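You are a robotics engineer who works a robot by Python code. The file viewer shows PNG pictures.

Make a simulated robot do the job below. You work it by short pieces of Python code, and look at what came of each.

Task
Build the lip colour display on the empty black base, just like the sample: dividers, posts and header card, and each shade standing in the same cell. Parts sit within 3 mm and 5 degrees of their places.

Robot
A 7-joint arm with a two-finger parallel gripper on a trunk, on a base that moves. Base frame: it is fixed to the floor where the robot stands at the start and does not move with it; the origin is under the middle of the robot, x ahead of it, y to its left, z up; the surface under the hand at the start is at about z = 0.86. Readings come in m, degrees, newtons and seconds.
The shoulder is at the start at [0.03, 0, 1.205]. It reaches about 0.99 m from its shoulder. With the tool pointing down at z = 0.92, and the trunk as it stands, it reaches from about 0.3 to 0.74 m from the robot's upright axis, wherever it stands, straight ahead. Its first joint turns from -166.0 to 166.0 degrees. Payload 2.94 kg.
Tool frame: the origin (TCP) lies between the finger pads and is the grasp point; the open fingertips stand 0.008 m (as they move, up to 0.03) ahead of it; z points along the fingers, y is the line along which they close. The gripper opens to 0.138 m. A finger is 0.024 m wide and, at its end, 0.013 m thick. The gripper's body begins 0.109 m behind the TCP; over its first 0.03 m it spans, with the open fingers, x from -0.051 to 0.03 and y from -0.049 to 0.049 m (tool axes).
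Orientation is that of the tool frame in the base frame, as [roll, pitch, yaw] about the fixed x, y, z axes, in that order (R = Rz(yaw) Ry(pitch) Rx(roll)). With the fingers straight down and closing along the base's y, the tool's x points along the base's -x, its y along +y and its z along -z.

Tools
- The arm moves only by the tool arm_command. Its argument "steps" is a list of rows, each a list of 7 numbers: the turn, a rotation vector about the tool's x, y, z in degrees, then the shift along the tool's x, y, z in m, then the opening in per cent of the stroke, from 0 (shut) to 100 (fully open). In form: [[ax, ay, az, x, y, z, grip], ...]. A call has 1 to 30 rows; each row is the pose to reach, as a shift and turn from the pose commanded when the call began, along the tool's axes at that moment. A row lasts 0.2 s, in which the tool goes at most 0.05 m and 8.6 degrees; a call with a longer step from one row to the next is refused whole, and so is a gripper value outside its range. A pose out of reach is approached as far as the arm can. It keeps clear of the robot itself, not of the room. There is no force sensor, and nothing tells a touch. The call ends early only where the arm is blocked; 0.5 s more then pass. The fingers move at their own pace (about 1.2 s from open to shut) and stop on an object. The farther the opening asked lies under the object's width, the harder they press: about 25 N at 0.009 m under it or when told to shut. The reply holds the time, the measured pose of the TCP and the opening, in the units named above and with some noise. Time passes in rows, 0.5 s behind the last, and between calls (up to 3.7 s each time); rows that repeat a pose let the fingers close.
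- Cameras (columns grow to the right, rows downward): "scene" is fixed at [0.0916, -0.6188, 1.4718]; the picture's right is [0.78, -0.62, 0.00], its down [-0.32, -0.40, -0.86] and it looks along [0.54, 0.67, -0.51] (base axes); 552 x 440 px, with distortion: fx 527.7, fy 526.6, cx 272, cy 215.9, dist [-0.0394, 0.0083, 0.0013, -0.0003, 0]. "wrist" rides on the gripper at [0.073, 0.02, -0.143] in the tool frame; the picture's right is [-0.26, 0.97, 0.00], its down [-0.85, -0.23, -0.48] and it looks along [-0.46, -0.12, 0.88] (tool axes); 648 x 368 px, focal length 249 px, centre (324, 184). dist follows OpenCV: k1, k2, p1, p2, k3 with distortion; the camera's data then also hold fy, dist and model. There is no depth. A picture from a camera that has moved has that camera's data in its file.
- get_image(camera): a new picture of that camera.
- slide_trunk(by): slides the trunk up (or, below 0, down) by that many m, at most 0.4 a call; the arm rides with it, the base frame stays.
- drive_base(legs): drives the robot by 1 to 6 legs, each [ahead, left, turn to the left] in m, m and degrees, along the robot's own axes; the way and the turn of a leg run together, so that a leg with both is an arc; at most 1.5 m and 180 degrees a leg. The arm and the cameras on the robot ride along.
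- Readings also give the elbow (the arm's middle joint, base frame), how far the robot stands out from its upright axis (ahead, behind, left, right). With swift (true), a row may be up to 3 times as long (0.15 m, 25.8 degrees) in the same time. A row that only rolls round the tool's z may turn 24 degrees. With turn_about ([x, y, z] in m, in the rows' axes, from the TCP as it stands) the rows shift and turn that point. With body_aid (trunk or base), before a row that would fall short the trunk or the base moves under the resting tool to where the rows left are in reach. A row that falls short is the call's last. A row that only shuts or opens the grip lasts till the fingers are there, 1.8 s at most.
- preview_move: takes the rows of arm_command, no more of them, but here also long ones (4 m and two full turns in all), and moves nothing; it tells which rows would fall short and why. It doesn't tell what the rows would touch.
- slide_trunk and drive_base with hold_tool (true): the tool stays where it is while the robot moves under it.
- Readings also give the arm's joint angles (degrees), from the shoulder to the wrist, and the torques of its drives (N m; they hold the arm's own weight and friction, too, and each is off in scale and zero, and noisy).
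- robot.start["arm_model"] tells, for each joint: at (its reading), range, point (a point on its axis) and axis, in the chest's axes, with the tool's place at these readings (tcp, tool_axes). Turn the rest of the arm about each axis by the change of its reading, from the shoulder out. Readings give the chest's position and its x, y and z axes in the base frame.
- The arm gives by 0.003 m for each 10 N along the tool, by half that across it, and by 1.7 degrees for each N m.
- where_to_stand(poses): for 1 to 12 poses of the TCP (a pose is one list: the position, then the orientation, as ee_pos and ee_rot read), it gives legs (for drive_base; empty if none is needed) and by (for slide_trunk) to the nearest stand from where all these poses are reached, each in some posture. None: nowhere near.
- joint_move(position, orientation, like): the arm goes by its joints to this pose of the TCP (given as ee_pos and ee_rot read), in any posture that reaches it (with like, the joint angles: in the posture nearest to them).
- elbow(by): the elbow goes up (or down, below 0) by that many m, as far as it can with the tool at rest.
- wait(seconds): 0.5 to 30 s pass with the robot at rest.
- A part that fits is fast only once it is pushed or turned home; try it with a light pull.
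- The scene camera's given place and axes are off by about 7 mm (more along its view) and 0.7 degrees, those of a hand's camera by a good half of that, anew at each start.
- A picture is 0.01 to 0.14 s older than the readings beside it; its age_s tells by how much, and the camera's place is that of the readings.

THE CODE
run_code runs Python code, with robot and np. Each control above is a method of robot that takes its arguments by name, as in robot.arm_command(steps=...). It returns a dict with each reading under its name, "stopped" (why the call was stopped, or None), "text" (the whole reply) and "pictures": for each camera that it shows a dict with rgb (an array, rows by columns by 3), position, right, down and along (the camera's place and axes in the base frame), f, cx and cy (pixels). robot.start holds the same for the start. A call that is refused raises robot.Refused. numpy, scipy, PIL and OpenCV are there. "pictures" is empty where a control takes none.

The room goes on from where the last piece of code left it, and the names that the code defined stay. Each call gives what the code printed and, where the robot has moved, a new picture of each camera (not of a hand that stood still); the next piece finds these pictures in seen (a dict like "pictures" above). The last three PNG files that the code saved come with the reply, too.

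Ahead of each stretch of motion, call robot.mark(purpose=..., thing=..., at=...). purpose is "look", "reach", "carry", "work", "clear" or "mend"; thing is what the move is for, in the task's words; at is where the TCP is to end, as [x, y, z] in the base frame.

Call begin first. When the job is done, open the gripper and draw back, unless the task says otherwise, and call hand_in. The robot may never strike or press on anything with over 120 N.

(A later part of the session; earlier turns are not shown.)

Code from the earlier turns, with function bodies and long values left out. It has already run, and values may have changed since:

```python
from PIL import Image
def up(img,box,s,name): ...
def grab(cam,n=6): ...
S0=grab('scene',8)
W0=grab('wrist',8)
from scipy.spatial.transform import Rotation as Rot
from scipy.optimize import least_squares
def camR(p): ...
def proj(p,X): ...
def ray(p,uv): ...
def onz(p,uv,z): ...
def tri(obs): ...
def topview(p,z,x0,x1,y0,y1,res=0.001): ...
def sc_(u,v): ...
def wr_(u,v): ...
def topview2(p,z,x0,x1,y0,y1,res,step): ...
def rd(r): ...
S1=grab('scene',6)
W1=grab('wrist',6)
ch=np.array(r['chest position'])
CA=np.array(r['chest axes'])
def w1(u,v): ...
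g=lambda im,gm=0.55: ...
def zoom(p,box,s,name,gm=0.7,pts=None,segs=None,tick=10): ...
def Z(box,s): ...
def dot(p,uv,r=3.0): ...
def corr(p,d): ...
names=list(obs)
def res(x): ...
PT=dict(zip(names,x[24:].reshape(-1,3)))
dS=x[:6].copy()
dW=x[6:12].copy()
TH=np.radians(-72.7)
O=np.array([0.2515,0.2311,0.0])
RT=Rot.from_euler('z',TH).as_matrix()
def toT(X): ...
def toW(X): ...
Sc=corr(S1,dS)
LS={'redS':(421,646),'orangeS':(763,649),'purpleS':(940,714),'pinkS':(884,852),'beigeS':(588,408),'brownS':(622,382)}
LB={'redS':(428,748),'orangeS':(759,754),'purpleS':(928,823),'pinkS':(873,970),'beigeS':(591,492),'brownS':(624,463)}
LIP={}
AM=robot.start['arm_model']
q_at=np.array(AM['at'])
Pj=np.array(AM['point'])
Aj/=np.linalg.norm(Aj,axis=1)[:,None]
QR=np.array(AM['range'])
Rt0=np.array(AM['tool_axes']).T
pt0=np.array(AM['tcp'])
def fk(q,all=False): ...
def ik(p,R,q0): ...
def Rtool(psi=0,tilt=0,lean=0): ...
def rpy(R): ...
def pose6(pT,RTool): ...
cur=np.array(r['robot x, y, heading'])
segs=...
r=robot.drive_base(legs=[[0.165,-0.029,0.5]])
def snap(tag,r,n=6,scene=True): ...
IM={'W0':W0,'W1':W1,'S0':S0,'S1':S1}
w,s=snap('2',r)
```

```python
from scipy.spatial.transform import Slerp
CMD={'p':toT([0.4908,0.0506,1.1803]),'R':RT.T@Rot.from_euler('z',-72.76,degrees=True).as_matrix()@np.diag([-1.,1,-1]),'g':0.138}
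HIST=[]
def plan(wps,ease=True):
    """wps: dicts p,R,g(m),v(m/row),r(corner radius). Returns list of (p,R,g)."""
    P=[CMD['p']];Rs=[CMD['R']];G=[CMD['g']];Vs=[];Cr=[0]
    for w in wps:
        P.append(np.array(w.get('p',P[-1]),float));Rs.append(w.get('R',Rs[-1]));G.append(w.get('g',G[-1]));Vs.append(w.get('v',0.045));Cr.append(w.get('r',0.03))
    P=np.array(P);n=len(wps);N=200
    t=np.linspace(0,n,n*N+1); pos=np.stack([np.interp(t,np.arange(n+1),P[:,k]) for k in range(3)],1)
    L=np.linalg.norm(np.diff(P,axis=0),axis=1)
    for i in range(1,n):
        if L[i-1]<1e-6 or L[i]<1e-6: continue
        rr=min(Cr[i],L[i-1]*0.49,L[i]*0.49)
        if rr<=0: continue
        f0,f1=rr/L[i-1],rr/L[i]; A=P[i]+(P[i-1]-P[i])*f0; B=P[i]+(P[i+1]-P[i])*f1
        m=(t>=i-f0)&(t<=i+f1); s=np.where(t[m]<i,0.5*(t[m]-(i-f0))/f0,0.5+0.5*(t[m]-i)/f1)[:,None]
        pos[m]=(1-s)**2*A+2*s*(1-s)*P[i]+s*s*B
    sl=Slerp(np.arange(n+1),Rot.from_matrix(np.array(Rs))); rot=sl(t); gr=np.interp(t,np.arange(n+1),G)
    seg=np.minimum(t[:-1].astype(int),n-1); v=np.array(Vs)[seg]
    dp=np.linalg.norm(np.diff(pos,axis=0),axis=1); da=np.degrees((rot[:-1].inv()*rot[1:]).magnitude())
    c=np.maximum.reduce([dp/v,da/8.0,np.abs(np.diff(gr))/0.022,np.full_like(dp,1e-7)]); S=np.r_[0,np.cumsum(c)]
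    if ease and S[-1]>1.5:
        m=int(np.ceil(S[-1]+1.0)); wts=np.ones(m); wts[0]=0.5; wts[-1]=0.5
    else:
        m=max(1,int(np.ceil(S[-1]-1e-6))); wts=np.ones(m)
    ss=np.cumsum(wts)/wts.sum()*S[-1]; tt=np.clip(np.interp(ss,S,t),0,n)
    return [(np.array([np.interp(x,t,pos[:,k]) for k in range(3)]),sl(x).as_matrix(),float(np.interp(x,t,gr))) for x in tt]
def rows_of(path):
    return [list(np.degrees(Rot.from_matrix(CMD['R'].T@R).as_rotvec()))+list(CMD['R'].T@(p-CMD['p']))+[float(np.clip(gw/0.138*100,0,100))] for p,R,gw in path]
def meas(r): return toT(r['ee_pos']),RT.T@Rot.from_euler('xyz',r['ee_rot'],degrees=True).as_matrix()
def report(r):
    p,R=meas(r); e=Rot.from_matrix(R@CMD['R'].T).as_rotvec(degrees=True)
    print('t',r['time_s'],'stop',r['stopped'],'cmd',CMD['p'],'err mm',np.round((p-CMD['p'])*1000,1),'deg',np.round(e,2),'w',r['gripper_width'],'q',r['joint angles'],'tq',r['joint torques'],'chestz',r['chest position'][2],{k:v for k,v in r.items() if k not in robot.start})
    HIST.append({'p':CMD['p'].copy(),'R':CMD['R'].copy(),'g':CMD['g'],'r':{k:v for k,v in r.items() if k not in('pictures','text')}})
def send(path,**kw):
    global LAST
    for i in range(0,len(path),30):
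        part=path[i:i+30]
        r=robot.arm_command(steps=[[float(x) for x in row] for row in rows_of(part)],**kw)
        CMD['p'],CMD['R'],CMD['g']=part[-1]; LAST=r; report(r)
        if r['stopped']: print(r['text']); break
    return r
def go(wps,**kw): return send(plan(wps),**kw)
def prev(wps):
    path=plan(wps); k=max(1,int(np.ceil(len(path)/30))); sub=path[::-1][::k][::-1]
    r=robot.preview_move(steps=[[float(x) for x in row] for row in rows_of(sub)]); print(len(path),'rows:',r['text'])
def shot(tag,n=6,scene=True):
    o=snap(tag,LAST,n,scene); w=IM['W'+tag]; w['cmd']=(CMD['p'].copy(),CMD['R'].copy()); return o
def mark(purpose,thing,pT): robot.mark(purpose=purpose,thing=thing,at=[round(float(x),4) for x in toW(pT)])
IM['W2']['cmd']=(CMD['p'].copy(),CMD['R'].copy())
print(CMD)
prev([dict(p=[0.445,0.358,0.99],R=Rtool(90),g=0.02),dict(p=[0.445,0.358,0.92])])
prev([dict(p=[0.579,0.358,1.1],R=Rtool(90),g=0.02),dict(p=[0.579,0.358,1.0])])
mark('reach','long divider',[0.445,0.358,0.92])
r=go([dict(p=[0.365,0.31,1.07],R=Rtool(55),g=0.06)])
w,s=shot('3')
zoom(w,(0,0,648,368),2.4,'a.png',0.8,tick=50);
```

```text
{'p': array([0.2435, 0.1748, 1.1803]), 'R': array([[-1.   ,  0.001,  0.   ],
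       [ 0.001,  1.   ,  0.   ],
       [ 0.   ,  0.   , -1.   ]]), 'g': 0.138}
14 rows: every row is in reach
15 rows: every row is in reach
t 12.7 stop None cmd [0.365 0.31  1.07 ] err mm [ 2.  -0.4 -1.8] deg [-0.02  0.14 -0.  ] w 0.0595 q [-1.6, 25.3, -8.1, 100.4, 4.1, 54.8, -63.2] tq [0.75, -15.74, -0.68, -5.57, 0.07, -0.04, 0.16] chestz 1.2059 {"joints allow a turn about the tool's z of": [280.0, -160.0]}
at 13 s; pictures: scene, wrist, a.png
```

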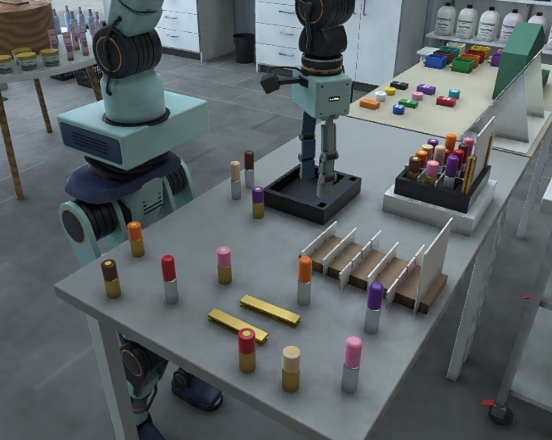

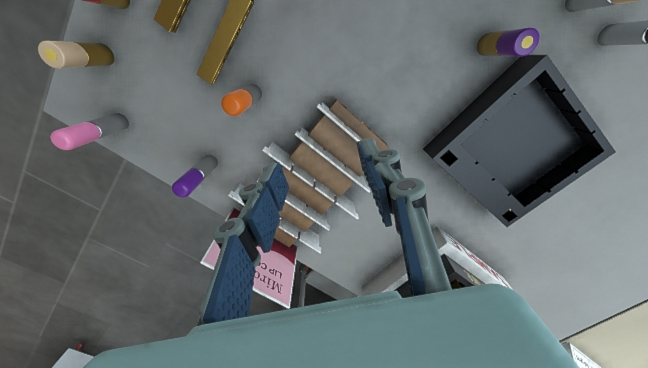

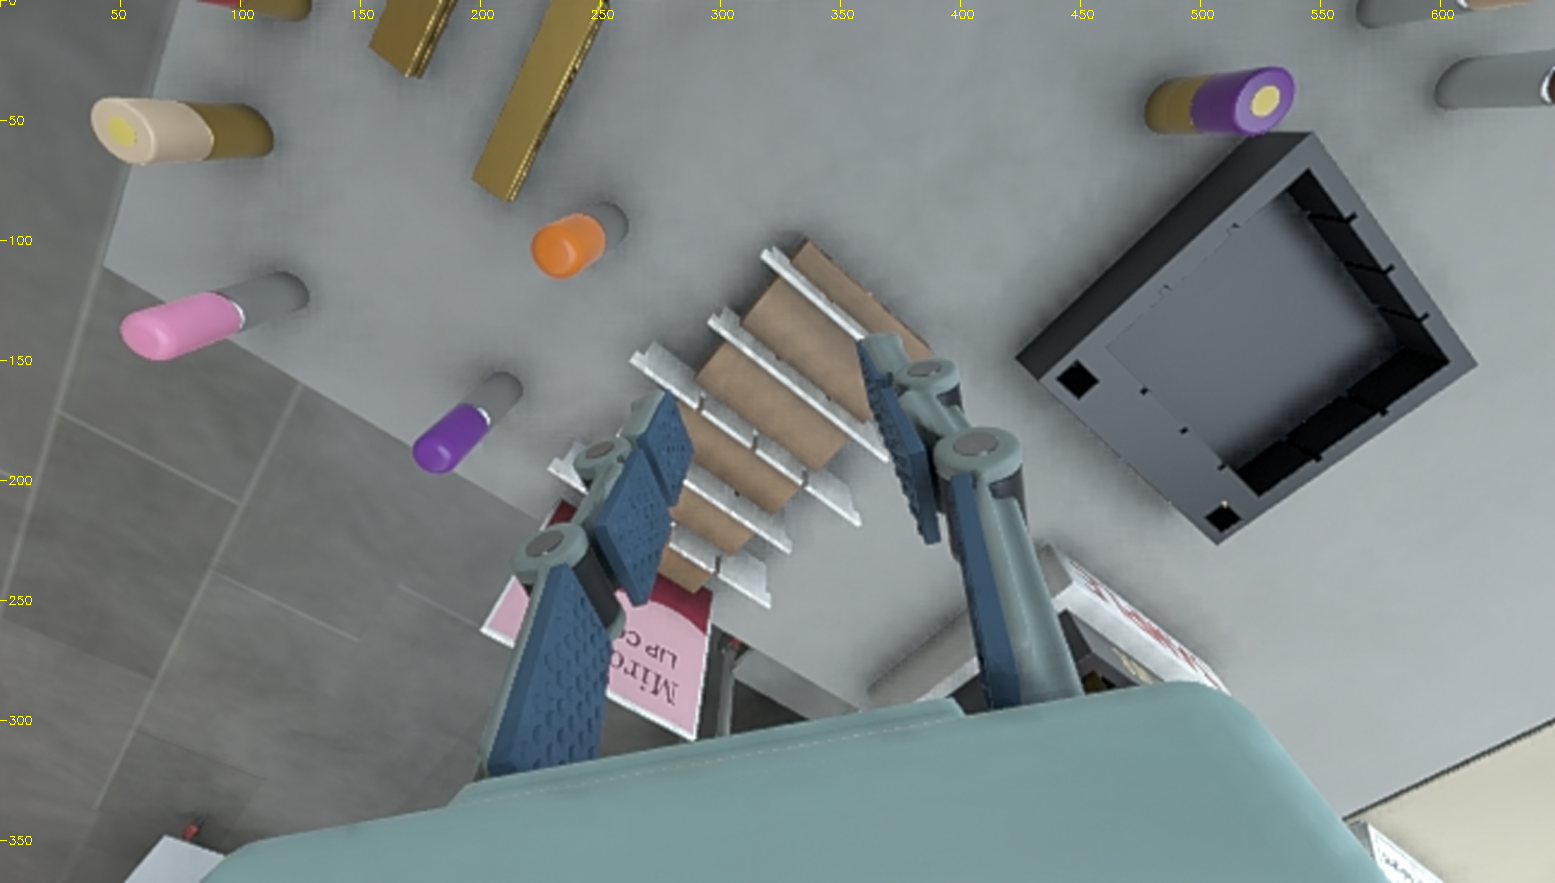

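```python
r=go([dict(p=[0.445,0.358,0.985],R=Rtool(90),g=0.02)])
w,s=shot('4')
zoom(w,(0,0,648,368),2.4,'a.png',0.8,tick=50);
zoom(IM['W3'],(415,45,625,235),6,'b.png',0.5);
zoom(s,(290,20,450,270),5,'c.png',0.8);
```

```text
t 14.4 stop None cmd [0.445 0.358 0.985] err mm [ 0.8  0.2 -0.1] deg [ 0.   0.1 -0.2] w 0.0199 q [0.1, 42.9, 1.3, 85.1, -1.2, 52.2, -88.4] tq [0.43, -19.44, -0.13, -5.1, 0.05, -0.1, 0.22] chestz 1.2059 {"joints allow a turn about the tool's z of": [300.0, -120.0]}
at 14 s; pictures: scene, wrist, a.png, b.png, c.png
```

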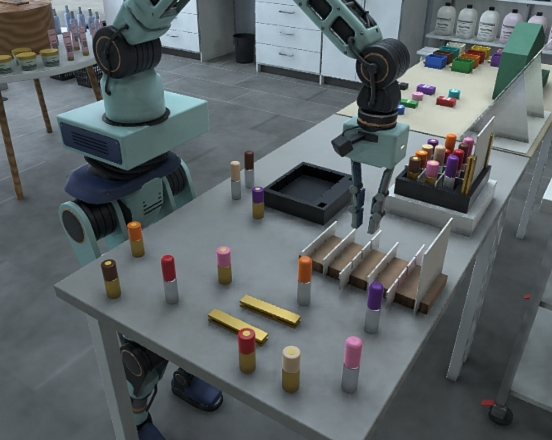

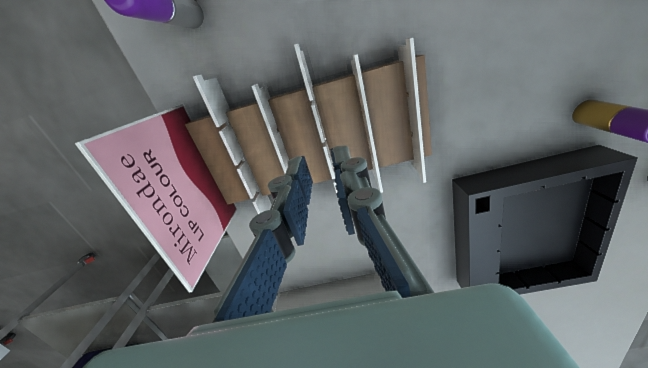

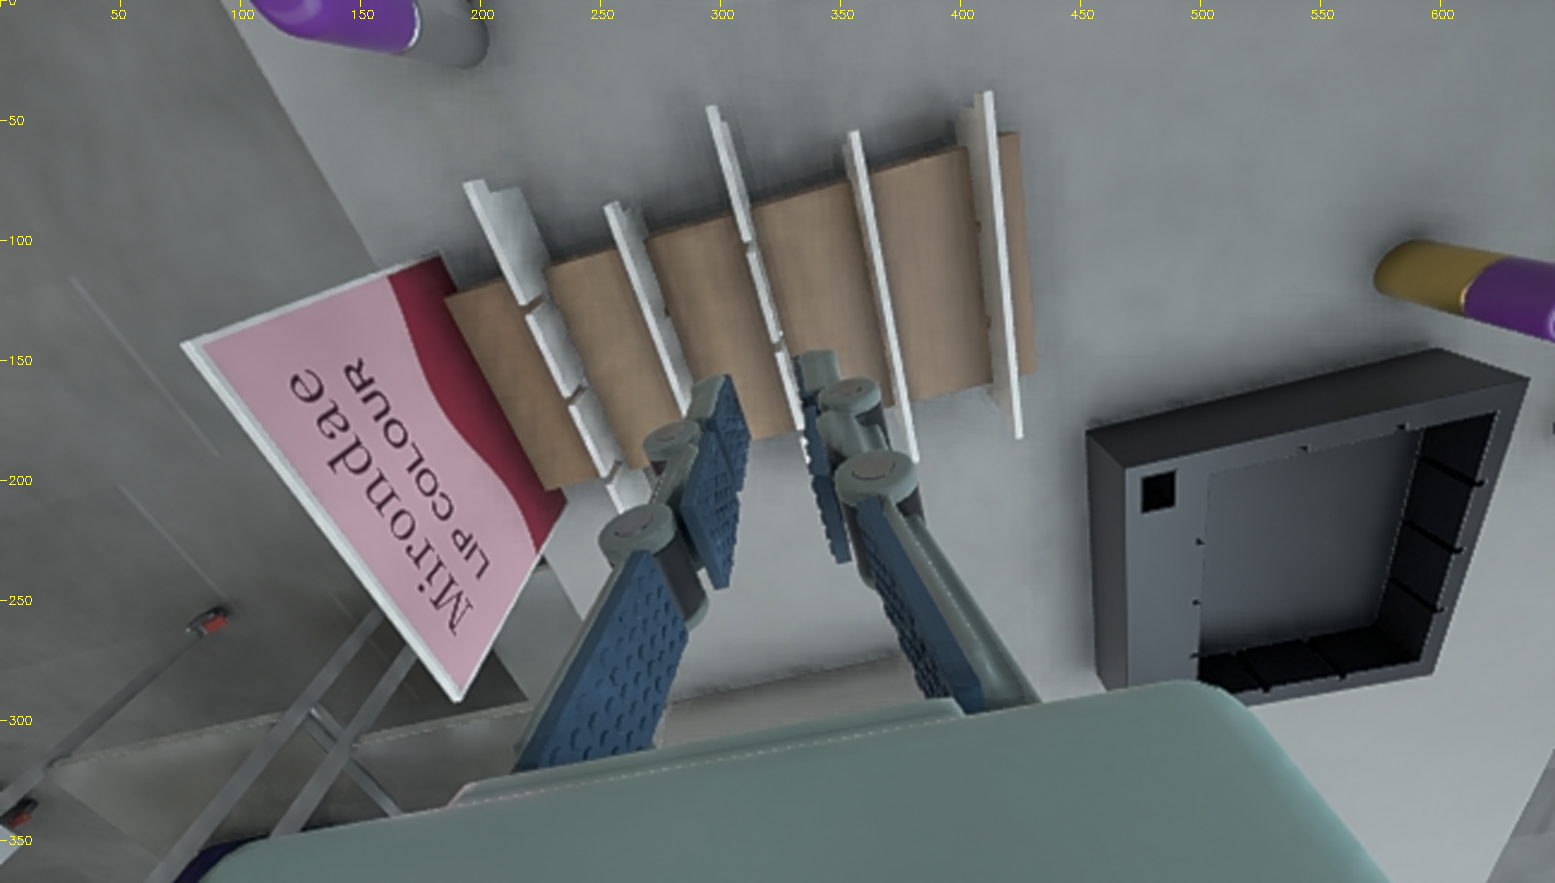

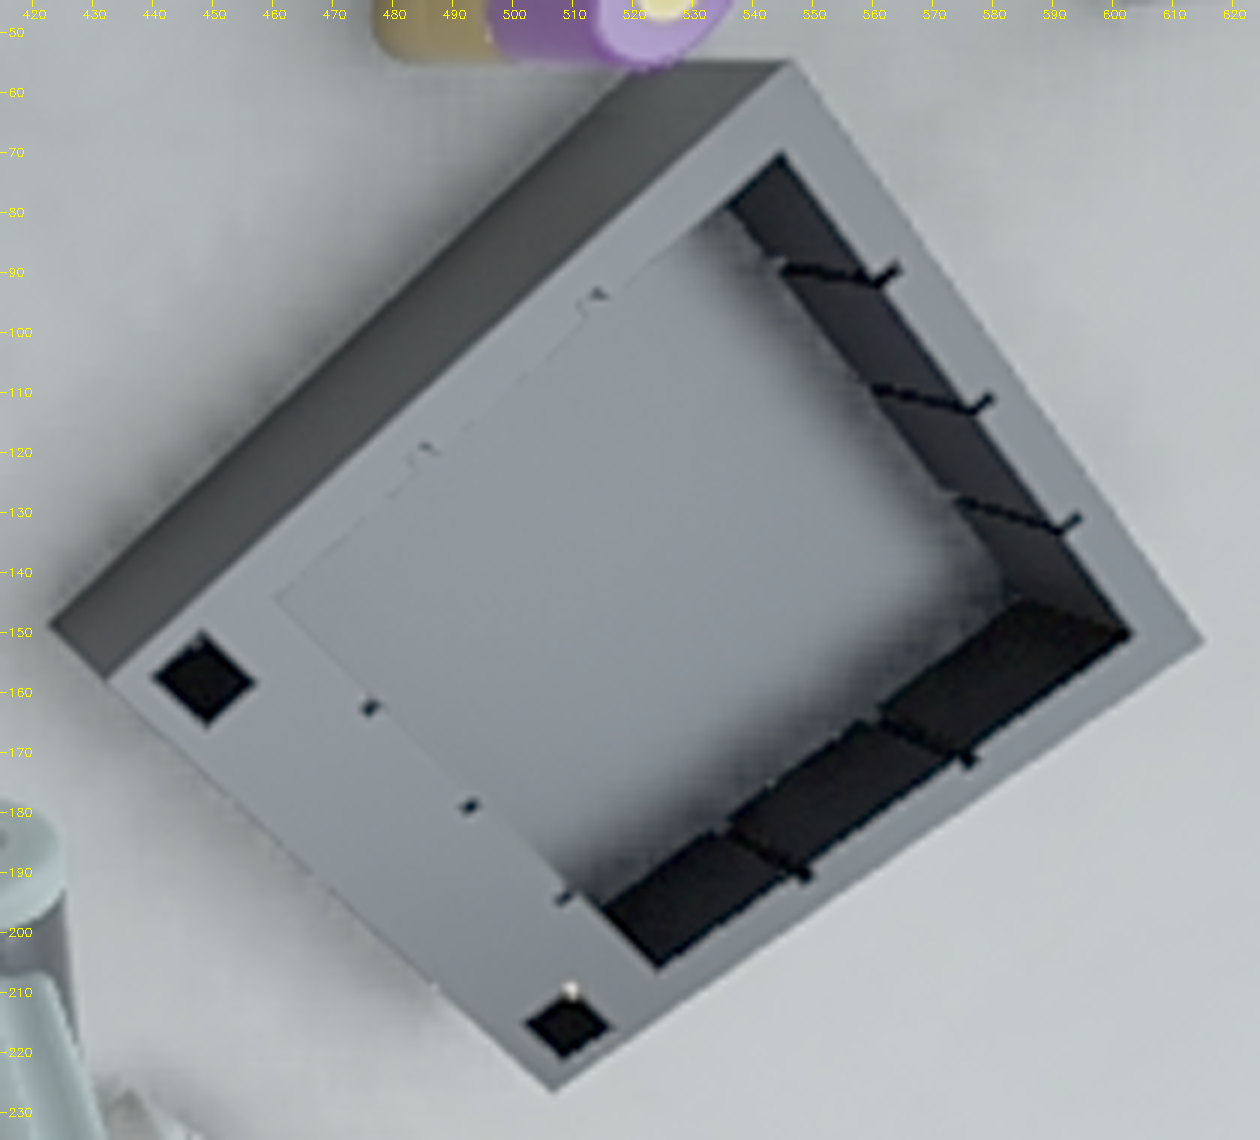

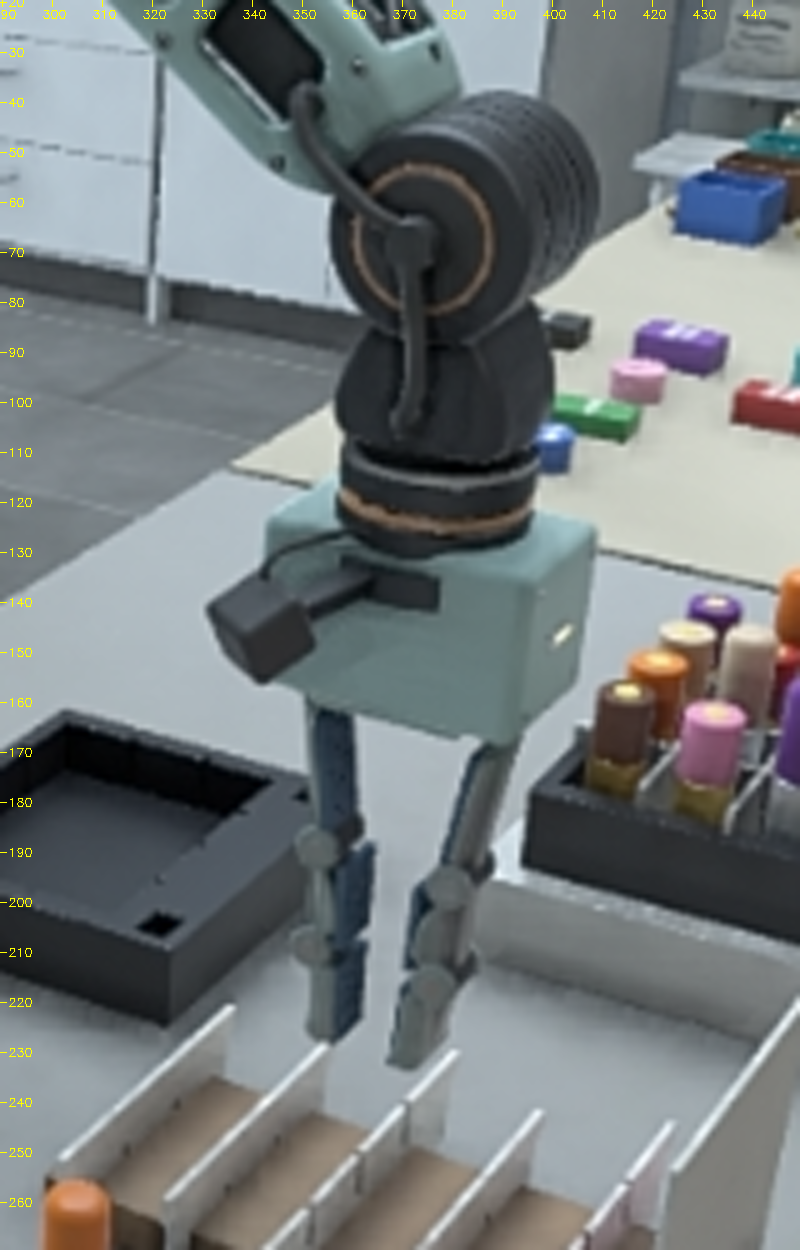

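```python
a1=zoom(IM['W4'],(260,130,380,260),9,'a.png',0.8)
a2=zoom(IM['W3'],(215,125,425,260),7,'b.png',0.8)
l=zoom(IM['W2'],(155,170,250,305),7,None,0.8); rr=zoom(IM['W2'],(410,115,510,250),7,None,0.8)
Image.fromarray(np.hstack([l,rr])).save('c.png')
```

```text
at 14 s; pictures: a.png, b.png, c.png
```

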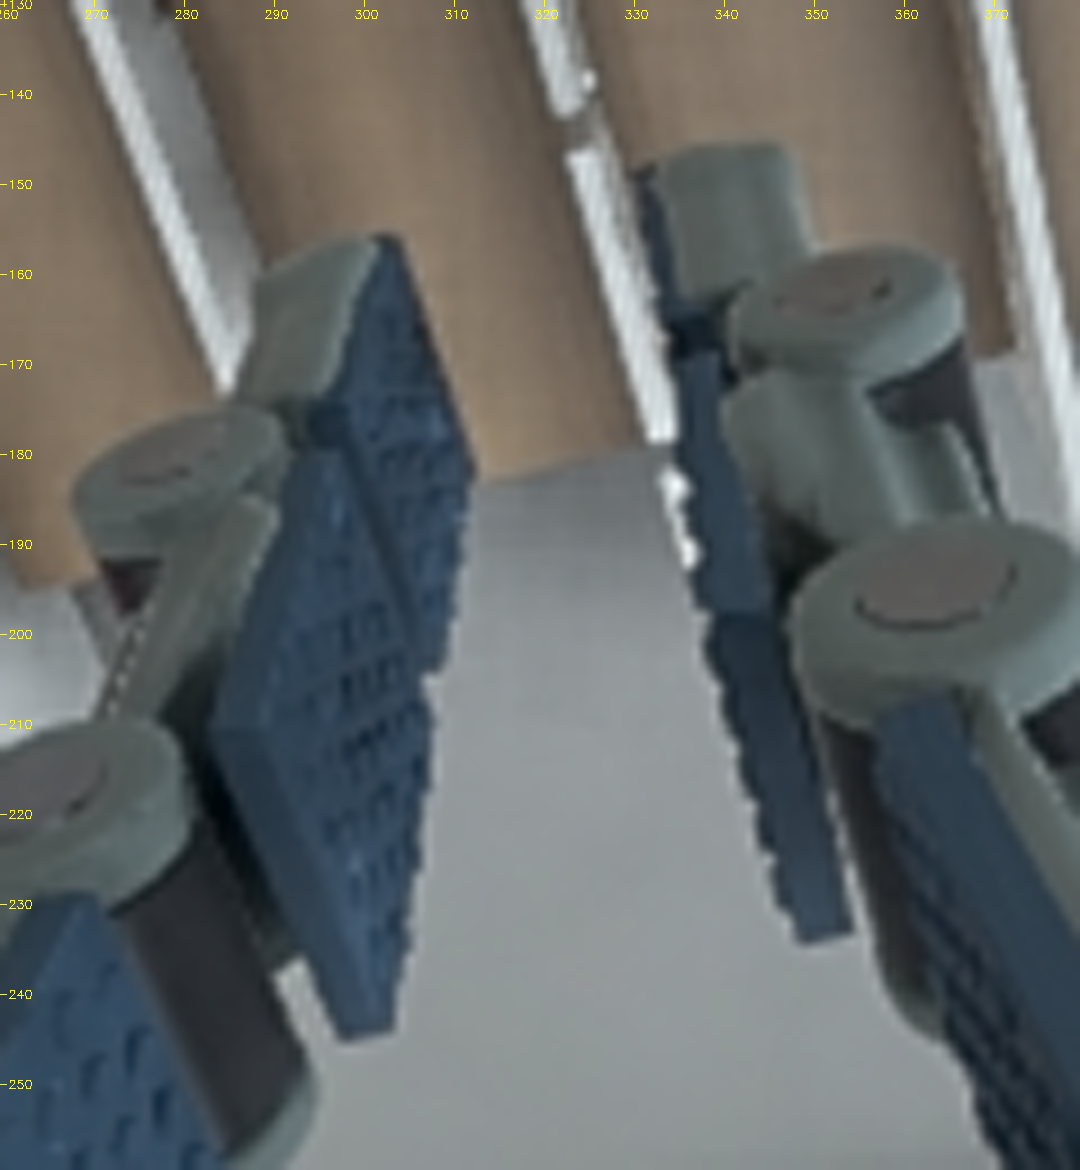

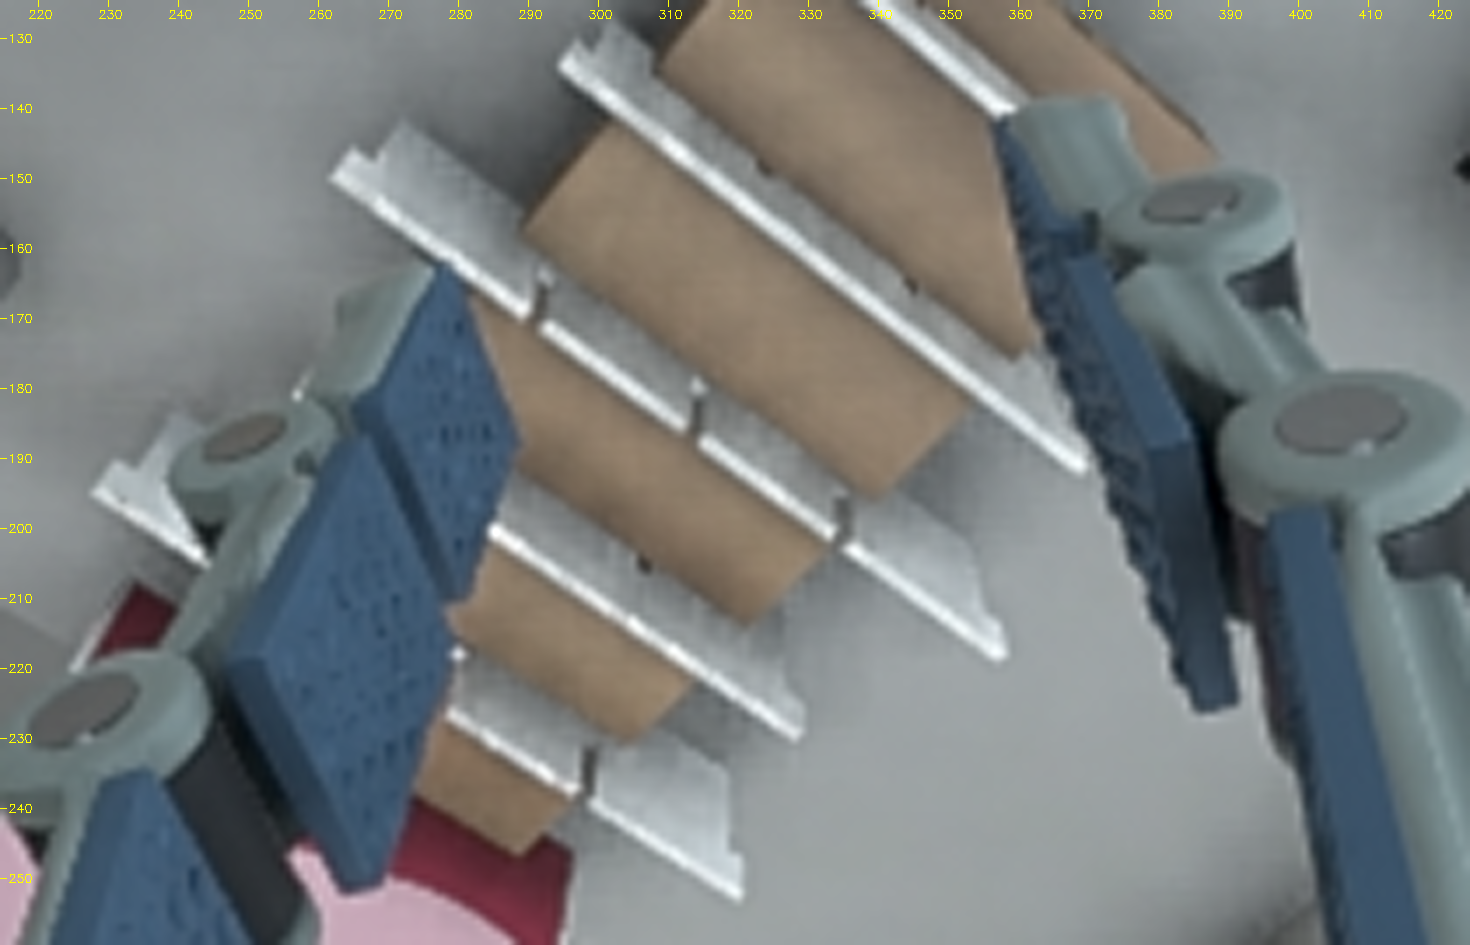

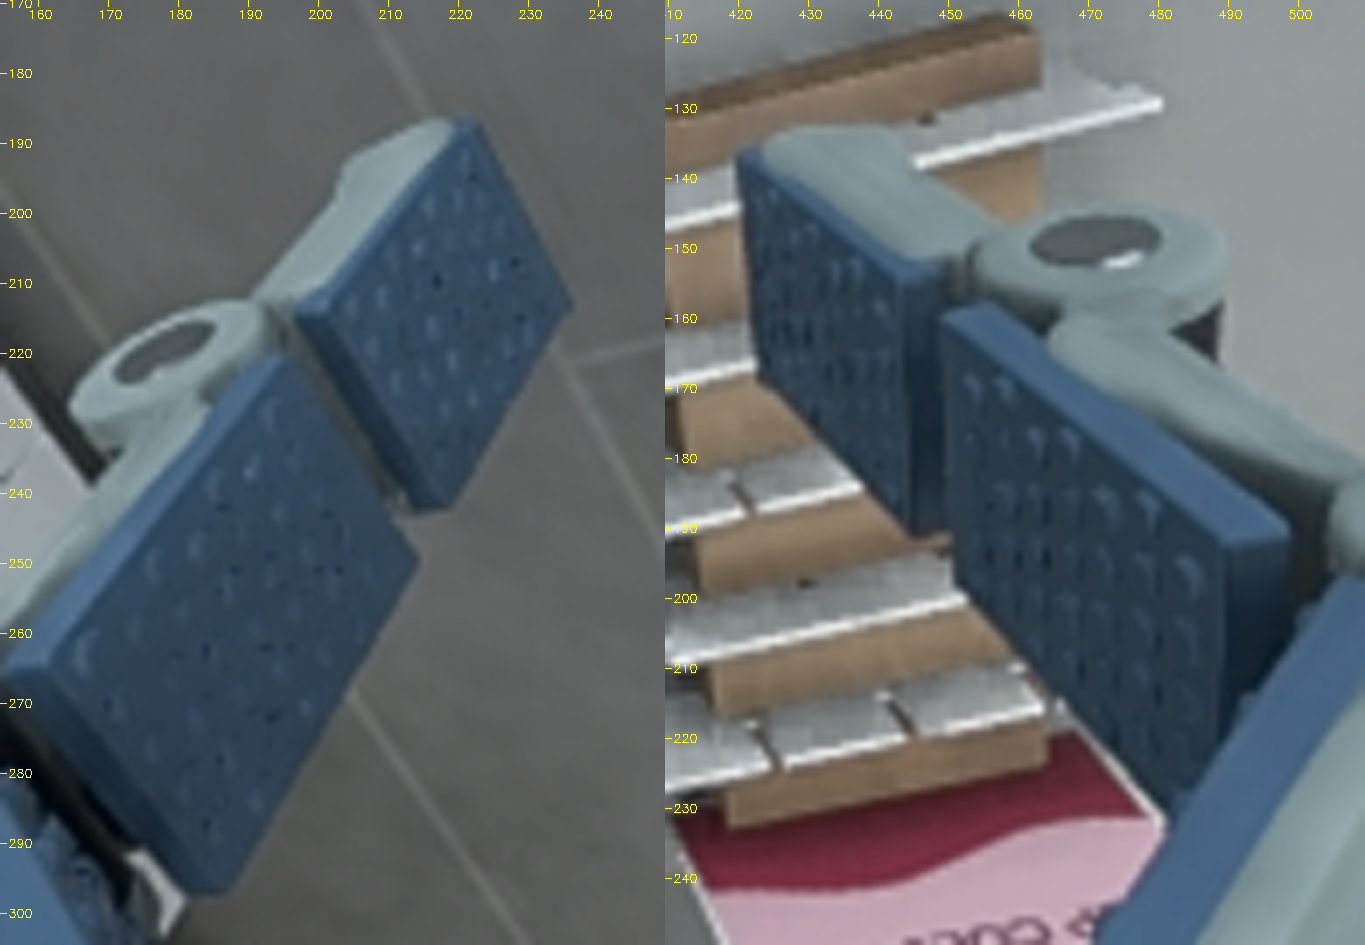

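```python
from scipy.ndimage import map_coordinates, gaussian_filter
# nominal mount from a reading
def nominal(w,rr):
    p,R=np.array(rr['ee_pos']),Rot.from_euler('xyz',rr['ee_rot'],degrees=True).as_matrix()
    return R.T@(w['position']-p),R.T@camR(w)
ms=[nominal(IM[k],IM[k]['rd']) for k in('W2','W3','W4')]+[nominal(W0,robot.start)]
MP=np.mean([m[0] for m in ms],0); MR=Rot.from_matrix([m[1] for m in ms]).mean().as_matrix(); print(MP,[m[0] for m in ms],MR)
def rv(v): return Rot.from_rotvec(v).as_matrix()
def mkcam(base,pos,R):
    q={k:base[k] for k in('f','cx','cy','fy','dist','f32','rgb') if k in base}; q['position']=pos; q['right'],q['down'],q['along']=R.T; return q
def toolread(w):
    U,_,Vt=np.linalg.svd(camR(w)); R=RT.T@(U@Vt)@MR.T; return toT(w['position'])-R@MP,R
PAR={}; SIG={}
def addp(n,v,s): PAR[n]=np.atleast_1d(np.array(v,float)); SIG[n]=(PAR[n].copy(),np.broadcast_to(np.array(s,float),PAR[n].shape).copy())
addp('mount',np.zeros(6),[.003]*3+[.006]*3); PAR['mount'][:]=dW
addp('scam',np.zeros(6),[.006,.006,.009]+[.012]*3); PAR['scam'][:]=dS
addp('wf',[248.7],[0.3])
def addview(k):
    w=IM[k]; p,R=toolread(w)
    if 'cmd' in w:
        pc,Rc=w['cmd']; p=pc+0.25*(p-pc); sp=0.0005
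    else: sp=0.001
    w['t0']=(p,R); addp('v'+k,np.zeros(6),[sp]*3+[0.0008]*3)
def tool(k,P=None):
    P=P or PAR; p,R=IM[k]['t0']; d=P['v'+k]; return p+d[:3],rv(d[3:])@R
def wcam(p,R,P=None,base=None):
    P=P or PAR; m=P['mount']; c=mkcam(base or IM['W2'],p+R@(MP+MR@m[:3]),R@MR@rv(m[3:])); c['f']=P['wf'][0]; return c
def cam(k,P=None):
    P=P or PAR
    if k[0]=='S':
        d=P['scam']; U,_,Vt=np.linalg.svd(camR(S1)); R=RT.T@(U@Vt); return mkcam(IM[k],toT(S1['position'])+R@d[:3],R@rv(d[3:]))
    return wcam(*tool(k,P),P,IM[k])
for k in('W0','W1','W2','W3','W4'): addview(k)
zL=Z((155,170),7); zR=lambda u,v:Z((410,115),7)(u-665,v); z3=Z((215,125),7); z4=Z((260,130),9)
FOBS=[(0,-1,1,0,zL(478,121)),(0,-1,-1,0,zL(574,304)),(0,-1,1,1,zL(325,315)),(0,-1,-1,1,zL(452,508)),(0,-1,1,3,zL(48,668)),(0,-1,-1,3,zL(230,893)),(0,-1,-1,2,zL(419,560)),(0,-1,1,2,zL(284,357)),
(0,1,1,0,zR(737,152)),(0,1,-1,0,zR(757,379)),(0,1,1,1,zR(903,280)),(0,1,-1,1,zR(912,535)),(0,1,1,2,zR(942,315)),(0,1,-1,2,zR(953,582)),(0,1,1,3,zR(1226,545)),
(1,-1,1,0,z3(452,264)),(1,-1,-1,0,z3(522,438)),(1,-1,1,3,z3(262,660)),(1,-1,-1,3,z3(383,886)),(1,-1,1,1,z3(382,401)),(1,-1,-1,1,z3(470,599)),(1,1,1,0,z3(995,121)),(1,1,1,3,z3(1150,449)),(1,1,-1,3,z3(1197,712)),
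(2,-1,1,0,z4(399,235)),(2,-1,-1,0,z4(477,471)),(2,-1,1,3,z4(256,729)),(2,-1,-1,3,z4(393,1030)),(2,1,1,0,z4(638,173)),(2,1,1,3,z4(708,617)),(2,1,-1,3,z4(798,943))]
addp('fz',[0.008,0.028,0.03],[0.0005,0.01,0.001]); addp('fd',[0.025,0.03,0.06],[.02]*3); addp('fh',[0.012,0.0],[0.001,0.0005]); addp('fw',[0.138,0.06,0.02],[0.0004]*3)
def r_fing(P):
    c=wcam(np.zeros(3),np.eye(3),P); d=np.r_[0,P['fd']]
    X=np.array([[sx*P['fh'][0],sy*(P['fw'][i]/2+P['fh'][1]),P['fz'][i]-d[j]] for i,sy,sx,j,uv in FOBS])
    return ((proj(c,X)-np.array([o[4] for o in FOBS]))/0.4).ravel()
def solve(keys,blocks,loss='soft_l1',cov=False):
    sz=[len(PAR[k]) for k in keys]; off=np.r_[0,np.cumsum(sz)]
    sc=np.concatenate([np.minimum(SIG[k][1],0.002 if k!='wf' else 1) for k in keys]); x0=np.concatenate([PAR[k] for k in keys])
    def un(y):
        x=x0+y*sc; P=dict(PAR)
        for i,k in enumerate(keys): P[k]=x[off[i]:off[i+1]]
        return P
    def f(y):
        P=un(y); r=np.concatenate([b(P) for b in blocks])
        r=np.sign(r)*np.sqrt(4*np.log1p(r*r/4)) if loss=='cauchy' else np.sign(r)*np.sqrt(2*(np.sqrt(1+r*r)-1))
        return np.concatenate([r]+[(P[k]-SIG[k][0])/SIG[k][1] for k in keys])
    def jac(y):
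        f0=f(y); return np.stack([(f(y+1e-3*e)-f0)/1e-3 for e in np.eye(len(y))],1)
    s=least_squares(f,np.zeros(len(x0)),jac=jac,max_nfev=15,ftol=1e-4); PAR.update({k:v.copy() for k,v in un(s.x).items() if k in keys})
    sd=np.sqrt(np.diag(np.linalg.inv(s.jac.T@s.jac)))*sc
    return {k:sd[off[i]:off[i+1]] for i,k in enumerate(keys)}
sd=solve(['mount','fz','fd','fh','fw'],[r_fing])
for k in sd: print(k,PAR[k],sd[k])
print(np.round(r_fing(PAR)*0.4,1))
```

```text
[ 0.0731  0.0198 -0.1432] [array([ 0.0726,  0.0184, -0.1444]), array([ 0.0726,  0.0202, -0.1439]), array([ 0.0727,  0.0201, -0.1421]), array([ 0.0743,  0.0206, -0.1425])] [[-0.2619 -0.8487 -0.4595]
 [ 0.9651 -0.2305 -0.1243]
 [-0.0004 -0.4761  0.8794]]
mount [ 0.0023  0.0032 -0.0063  0.0242 -0.0035  0.0019] [0.0004 0.0005 0.001  0.0024 0.0025 0.0009]
fz [0.0082 0.03   0.0299] [0.0004 0.0005 0.0005]
fd [0.0342 0.0413 0.0754] [0.0004 0.0004 0.0005]
fh [0.0114 0.0018] [0.0001 0.0002]
fw [0.1376 0.0604 0.0206] [0.0004 0.0003 0.0003]
[-0.4 -0.  -0.8 -0.6  0.7 -1.  -0.3  0.2  0.2 -0.1 -0.2  1.   0.   0.5  1.1 -0.1  0.9 -0.1  1.1 -1.4 -0.4  0.1  0.5  0.1  0.   0.   0.3 -0.3 -0.5
  0.1 -1.2 -0.  -1.6  0.1  1.5 -0.6  0.3  0.2  0.2  0.1 -0.6  0.   1.7 -0.6 -1.   0.4 -0.2  0.2 -1.7  0.3 -1.8 -0.4  2.4 -0.9  0.9  0.1  2.3 -0.8
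 -0.6  0.5 -0.3  0.3]
at 14 s; pictures: none, as the robot has not moved
```

```python
MP=np.array([0.0731,0.0200,-0.1430])
MP=Rt0.T@(W0['position']-(pt0+[0,0,1.205])); print(MP)
for k in('W2','W3','W4'):
    p,R=toolread(IM[k]); pc,Rc=IM[k]['cmd']; print(k,(p-pc)*1000,Rot.from_matrix(R@Rc.T).as_rotvec(degrees=True))
def addview(k):
    w=IM[k]; w['t0']=toolread(w); addp('v'+k,np.zeros(6),[0.0002]*3+[0.0004]*3)
for k in('W0','W1','W2','W3','W4'): addview(k)
addp('fh',[0.012,0.012],[0.001,0.002]); addp('fy',np.zeros(12),0.003); SIG['fy'][1][[0,4,8]]=0.001
def r_fing(P):
    c=wcam(np.zeros(3),np.eye(3),P); d=np.r_[0,P['fd']]; W=[0.138,0.06,0.02]
    X=np.array([[sx*P['fh'][j//2],sy*(W[i]/2+P['fy'][i*4+j]),P['fz'][i]-d[j]] for i,sy,sx,j,uv in FOBS])
    return ((proj(c,X)-np.array([o[4] for o in FOBS]))/0.5).ravel()
# ---- edge machinery
def Rz(a): c,s=np.cos(a),np.sin(a); return np.array([[c,-s,0],[s,c,0],[0,0,1]])
def hit(C,X,boxes):
    occ=np.zeros(len(X),bool)
    for (o,R,lo,hi) in boxes:
        c=(C-o)@R; d=(X-o)@R-c; d=np.where(np.abs(d)<1e-12,1e-12,d)
        t1=(np.array(lo)-c)/d; t2=(np.array(hi)-c)/d
        tn=np.minimum(t1,t2).max(1); tf=np.maximum(t1,t2).min(1); L=np.linalg.norm(d,axis=1)
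        occ|=((np.minimum(tf,1)-np.maximum(tn,0))*L>0.0004)
    return occ
def ztip(w): return float(np.interp(w,[0,0.02,0.06,0.1,0.138],[0.0285,0.03,0.0295,0.0225,0.008]))
def gripboxes(p,R,w,m=0.002):
    zt=ztip(w); B=[(p,R,[-0.06,-0.06,-0.2],[0.0345,0.06,-0.106])]
    for s in(-1,1):
        def bx(y0,y1,x,z0,z1): B.append((p,R,[-x-m,min(s*y0,s*y1)-m,z0],[x+m,max(s*y0,s*y1)+m,z1+m]))
        bx(w/2+m*0.6,w/2+0.0135,0.012,zt-0.04,zt); bx(w/2+0.002,w/2+0.021,0.016,zt-0.09,zt-0.027)
        for f in np.linspace(0,1,5)[:-1]:
            y=(w/2+0.012)*(1-f-.12)+0.033*(f+.12); z=(zt-0.08)*(1-f)+(-0.109)*f
            bx(y-0.014,y+0.014,0.016,z-0.02,z)
    return B
def base_frame(P,n='base'): b=P[n]; return np.array([b[0],b[1],b[2]]),Rz(b[3])
addp('base',[0.2135,0.5458,0.9018,0.005],[.01,.01,.01,.05])
addp('bdim',[0.0675,0.0945,0.0905,0.0572,0.0779,0.042,0.034],0.005) # front,back,halfw, inner a, inner b, height, depth
addp('bgr',[0.0195,0.040,0.004],0.003); addp('bso',[0.080,0.0745,0.007,0.0105],0.003)
def base_edges(P,n='base'):
    F,Bk,H,Ai,Bi,ht,dp=P['bdim']; ga,gb,gd=P['bgr']; sa,sb,sha,shb=P['bso']; E={}
    def rect(t,a0,a1,b0,b1,z):
        E[t+'F']=([a0,b0,z],[a0,b1,z]);E[t+'B']=([a1,b0,z],[a1,b1,z]);E[t+'R']=([a0,b0,z],[a1,b0,z]);E[t+'L']=([a0,b1,z],[a1,b1,z])
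    rect('o',-F,Bk,-H,H,0); rect('t',-F,Bk,-H,H,-ht); rect('i',-Ai,Ai,-Bi,Bi,0); rect('f',-Ai,Ai,-Bi,Bi,-dp)
    rect('sr',sa-sha,sa+sha,-sb-shb,-sb+shb,0); rect('sl',sa-sha,sa+sha,sb-shb,sb+shb,0)
    for t,a,b in[('FR',-F,-H),('FL',-F,H),('BR',Bk,-H),('BL',Bk,H)]: E['v'+t]=([a,b,0],[a,b,-ht])
    o,R=base_frame(P,n)
    return {n+':'+k:(o+R@np.array(a),o+R@np.array(b)) for k,(a,b) in E.items()}
def base_boxes(P,n='base'):
    F,Bk,H,Ai,Bi,ht,dp=P['bdim']; o,R=base_frame(P,n)
    return [(o,R,[-F,-H,-ht],[-Ai,H,0]),(o,R,[Ai,-H,-ht],[Bk,H,0]),(o,R,[-F,-H,-ht],[Bk,-Bi,0]),(o,R,[-F,Bi,-ht],[Bk,H,0])]
addp('ddim',[0.0015,0.086,0.0665,0.0455,0.004,0.012],[0.001,.003,.003,.003,.003,.004]) # half thick, half len long, half len short, height, ear out, ear height
for i,a in enumerate([0.356,0.4004,0.4451,0.4897,0.5344]): addp('rk%d'%i,[a,0.358,0,0],[.005,.005,.02,.05])
addp('zt',[0.86],0.005)
def div_local(P,long):
    t,Ll,Ls,h,eo,eh=P['ddim']; L=Ll if long else Ls; E={}
    for s,sn in((-1,'f'),(1,'b')):
        E['top'+sn]=([s*t,-L,h],[s*t,L,h]); E['bot'+sn]=([s*t,-L+eo,0],[s*t,L-eo,0])
        for e,en in((-1,'R'),(1,'L')):
            E['end'+sn+en]=([s*t,e*(L-eo),0],[s*t,e*(L-eo),h-eh]); E['ear'+sn+en]=([s*t,e*L,h-eh],[s*t,e*L,h])
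    return E,[([-t,-L+eo,0],[t,L-eo,h]),([-t,-L,h-eh],[t,L,h])]
def rk_frame(P,i): d=P['rk%d'%i]; return np.array([d[0],d[1],P['zt'][0]]),Rz(d[2])@rv([0,d[3],0])
def rack_edges(P,ids=range(5)):
    E={}
    for i in ids:
        o,R=rk_frame(P,i)
        for k,(a,b) in div_local(P,i in(2,4))[0].items(): E['rk%d:%s'%(i,k)]=(o+R@np.array(a),o+R@np.array(b))
    return E
def lipboxes(L=None): return [(np.array([p[0],p[1],0.86]),np.eye(3),[-.014,-.014,0],[.014,.014,p[2]-0.855]) for p in (L or LIP).values()]
def show(k,box,s,name,E,gm=0.7,pts=None): return zoom(cam(k),box,s,name,gm,segs=list(E.values()),pts=pts)
E=base_edges(PAR); E.update(rack_edges(PAR))
PAR['mount'][:]=dW
show('W4',(180,20,648,310),3.3,'a.png',E); show('W3',(215,45,625,260),3.7,'b.png',E);
```

```text
[ 0.0732  0.0198 -0.1427]
W2 [ 0.043  -1.1052  0.0412] [ 0.0462  0.0308 -0.0622]
W3 [ 2.1307  0.2134 -0.5132] [-0.0199  0.0917 -0.0315]
W4 [ 0.4926  0.6823 -0.7763] [-0.0318  0.0936 -0.1567]
at 14 s; pictures: a.png, b.png
```

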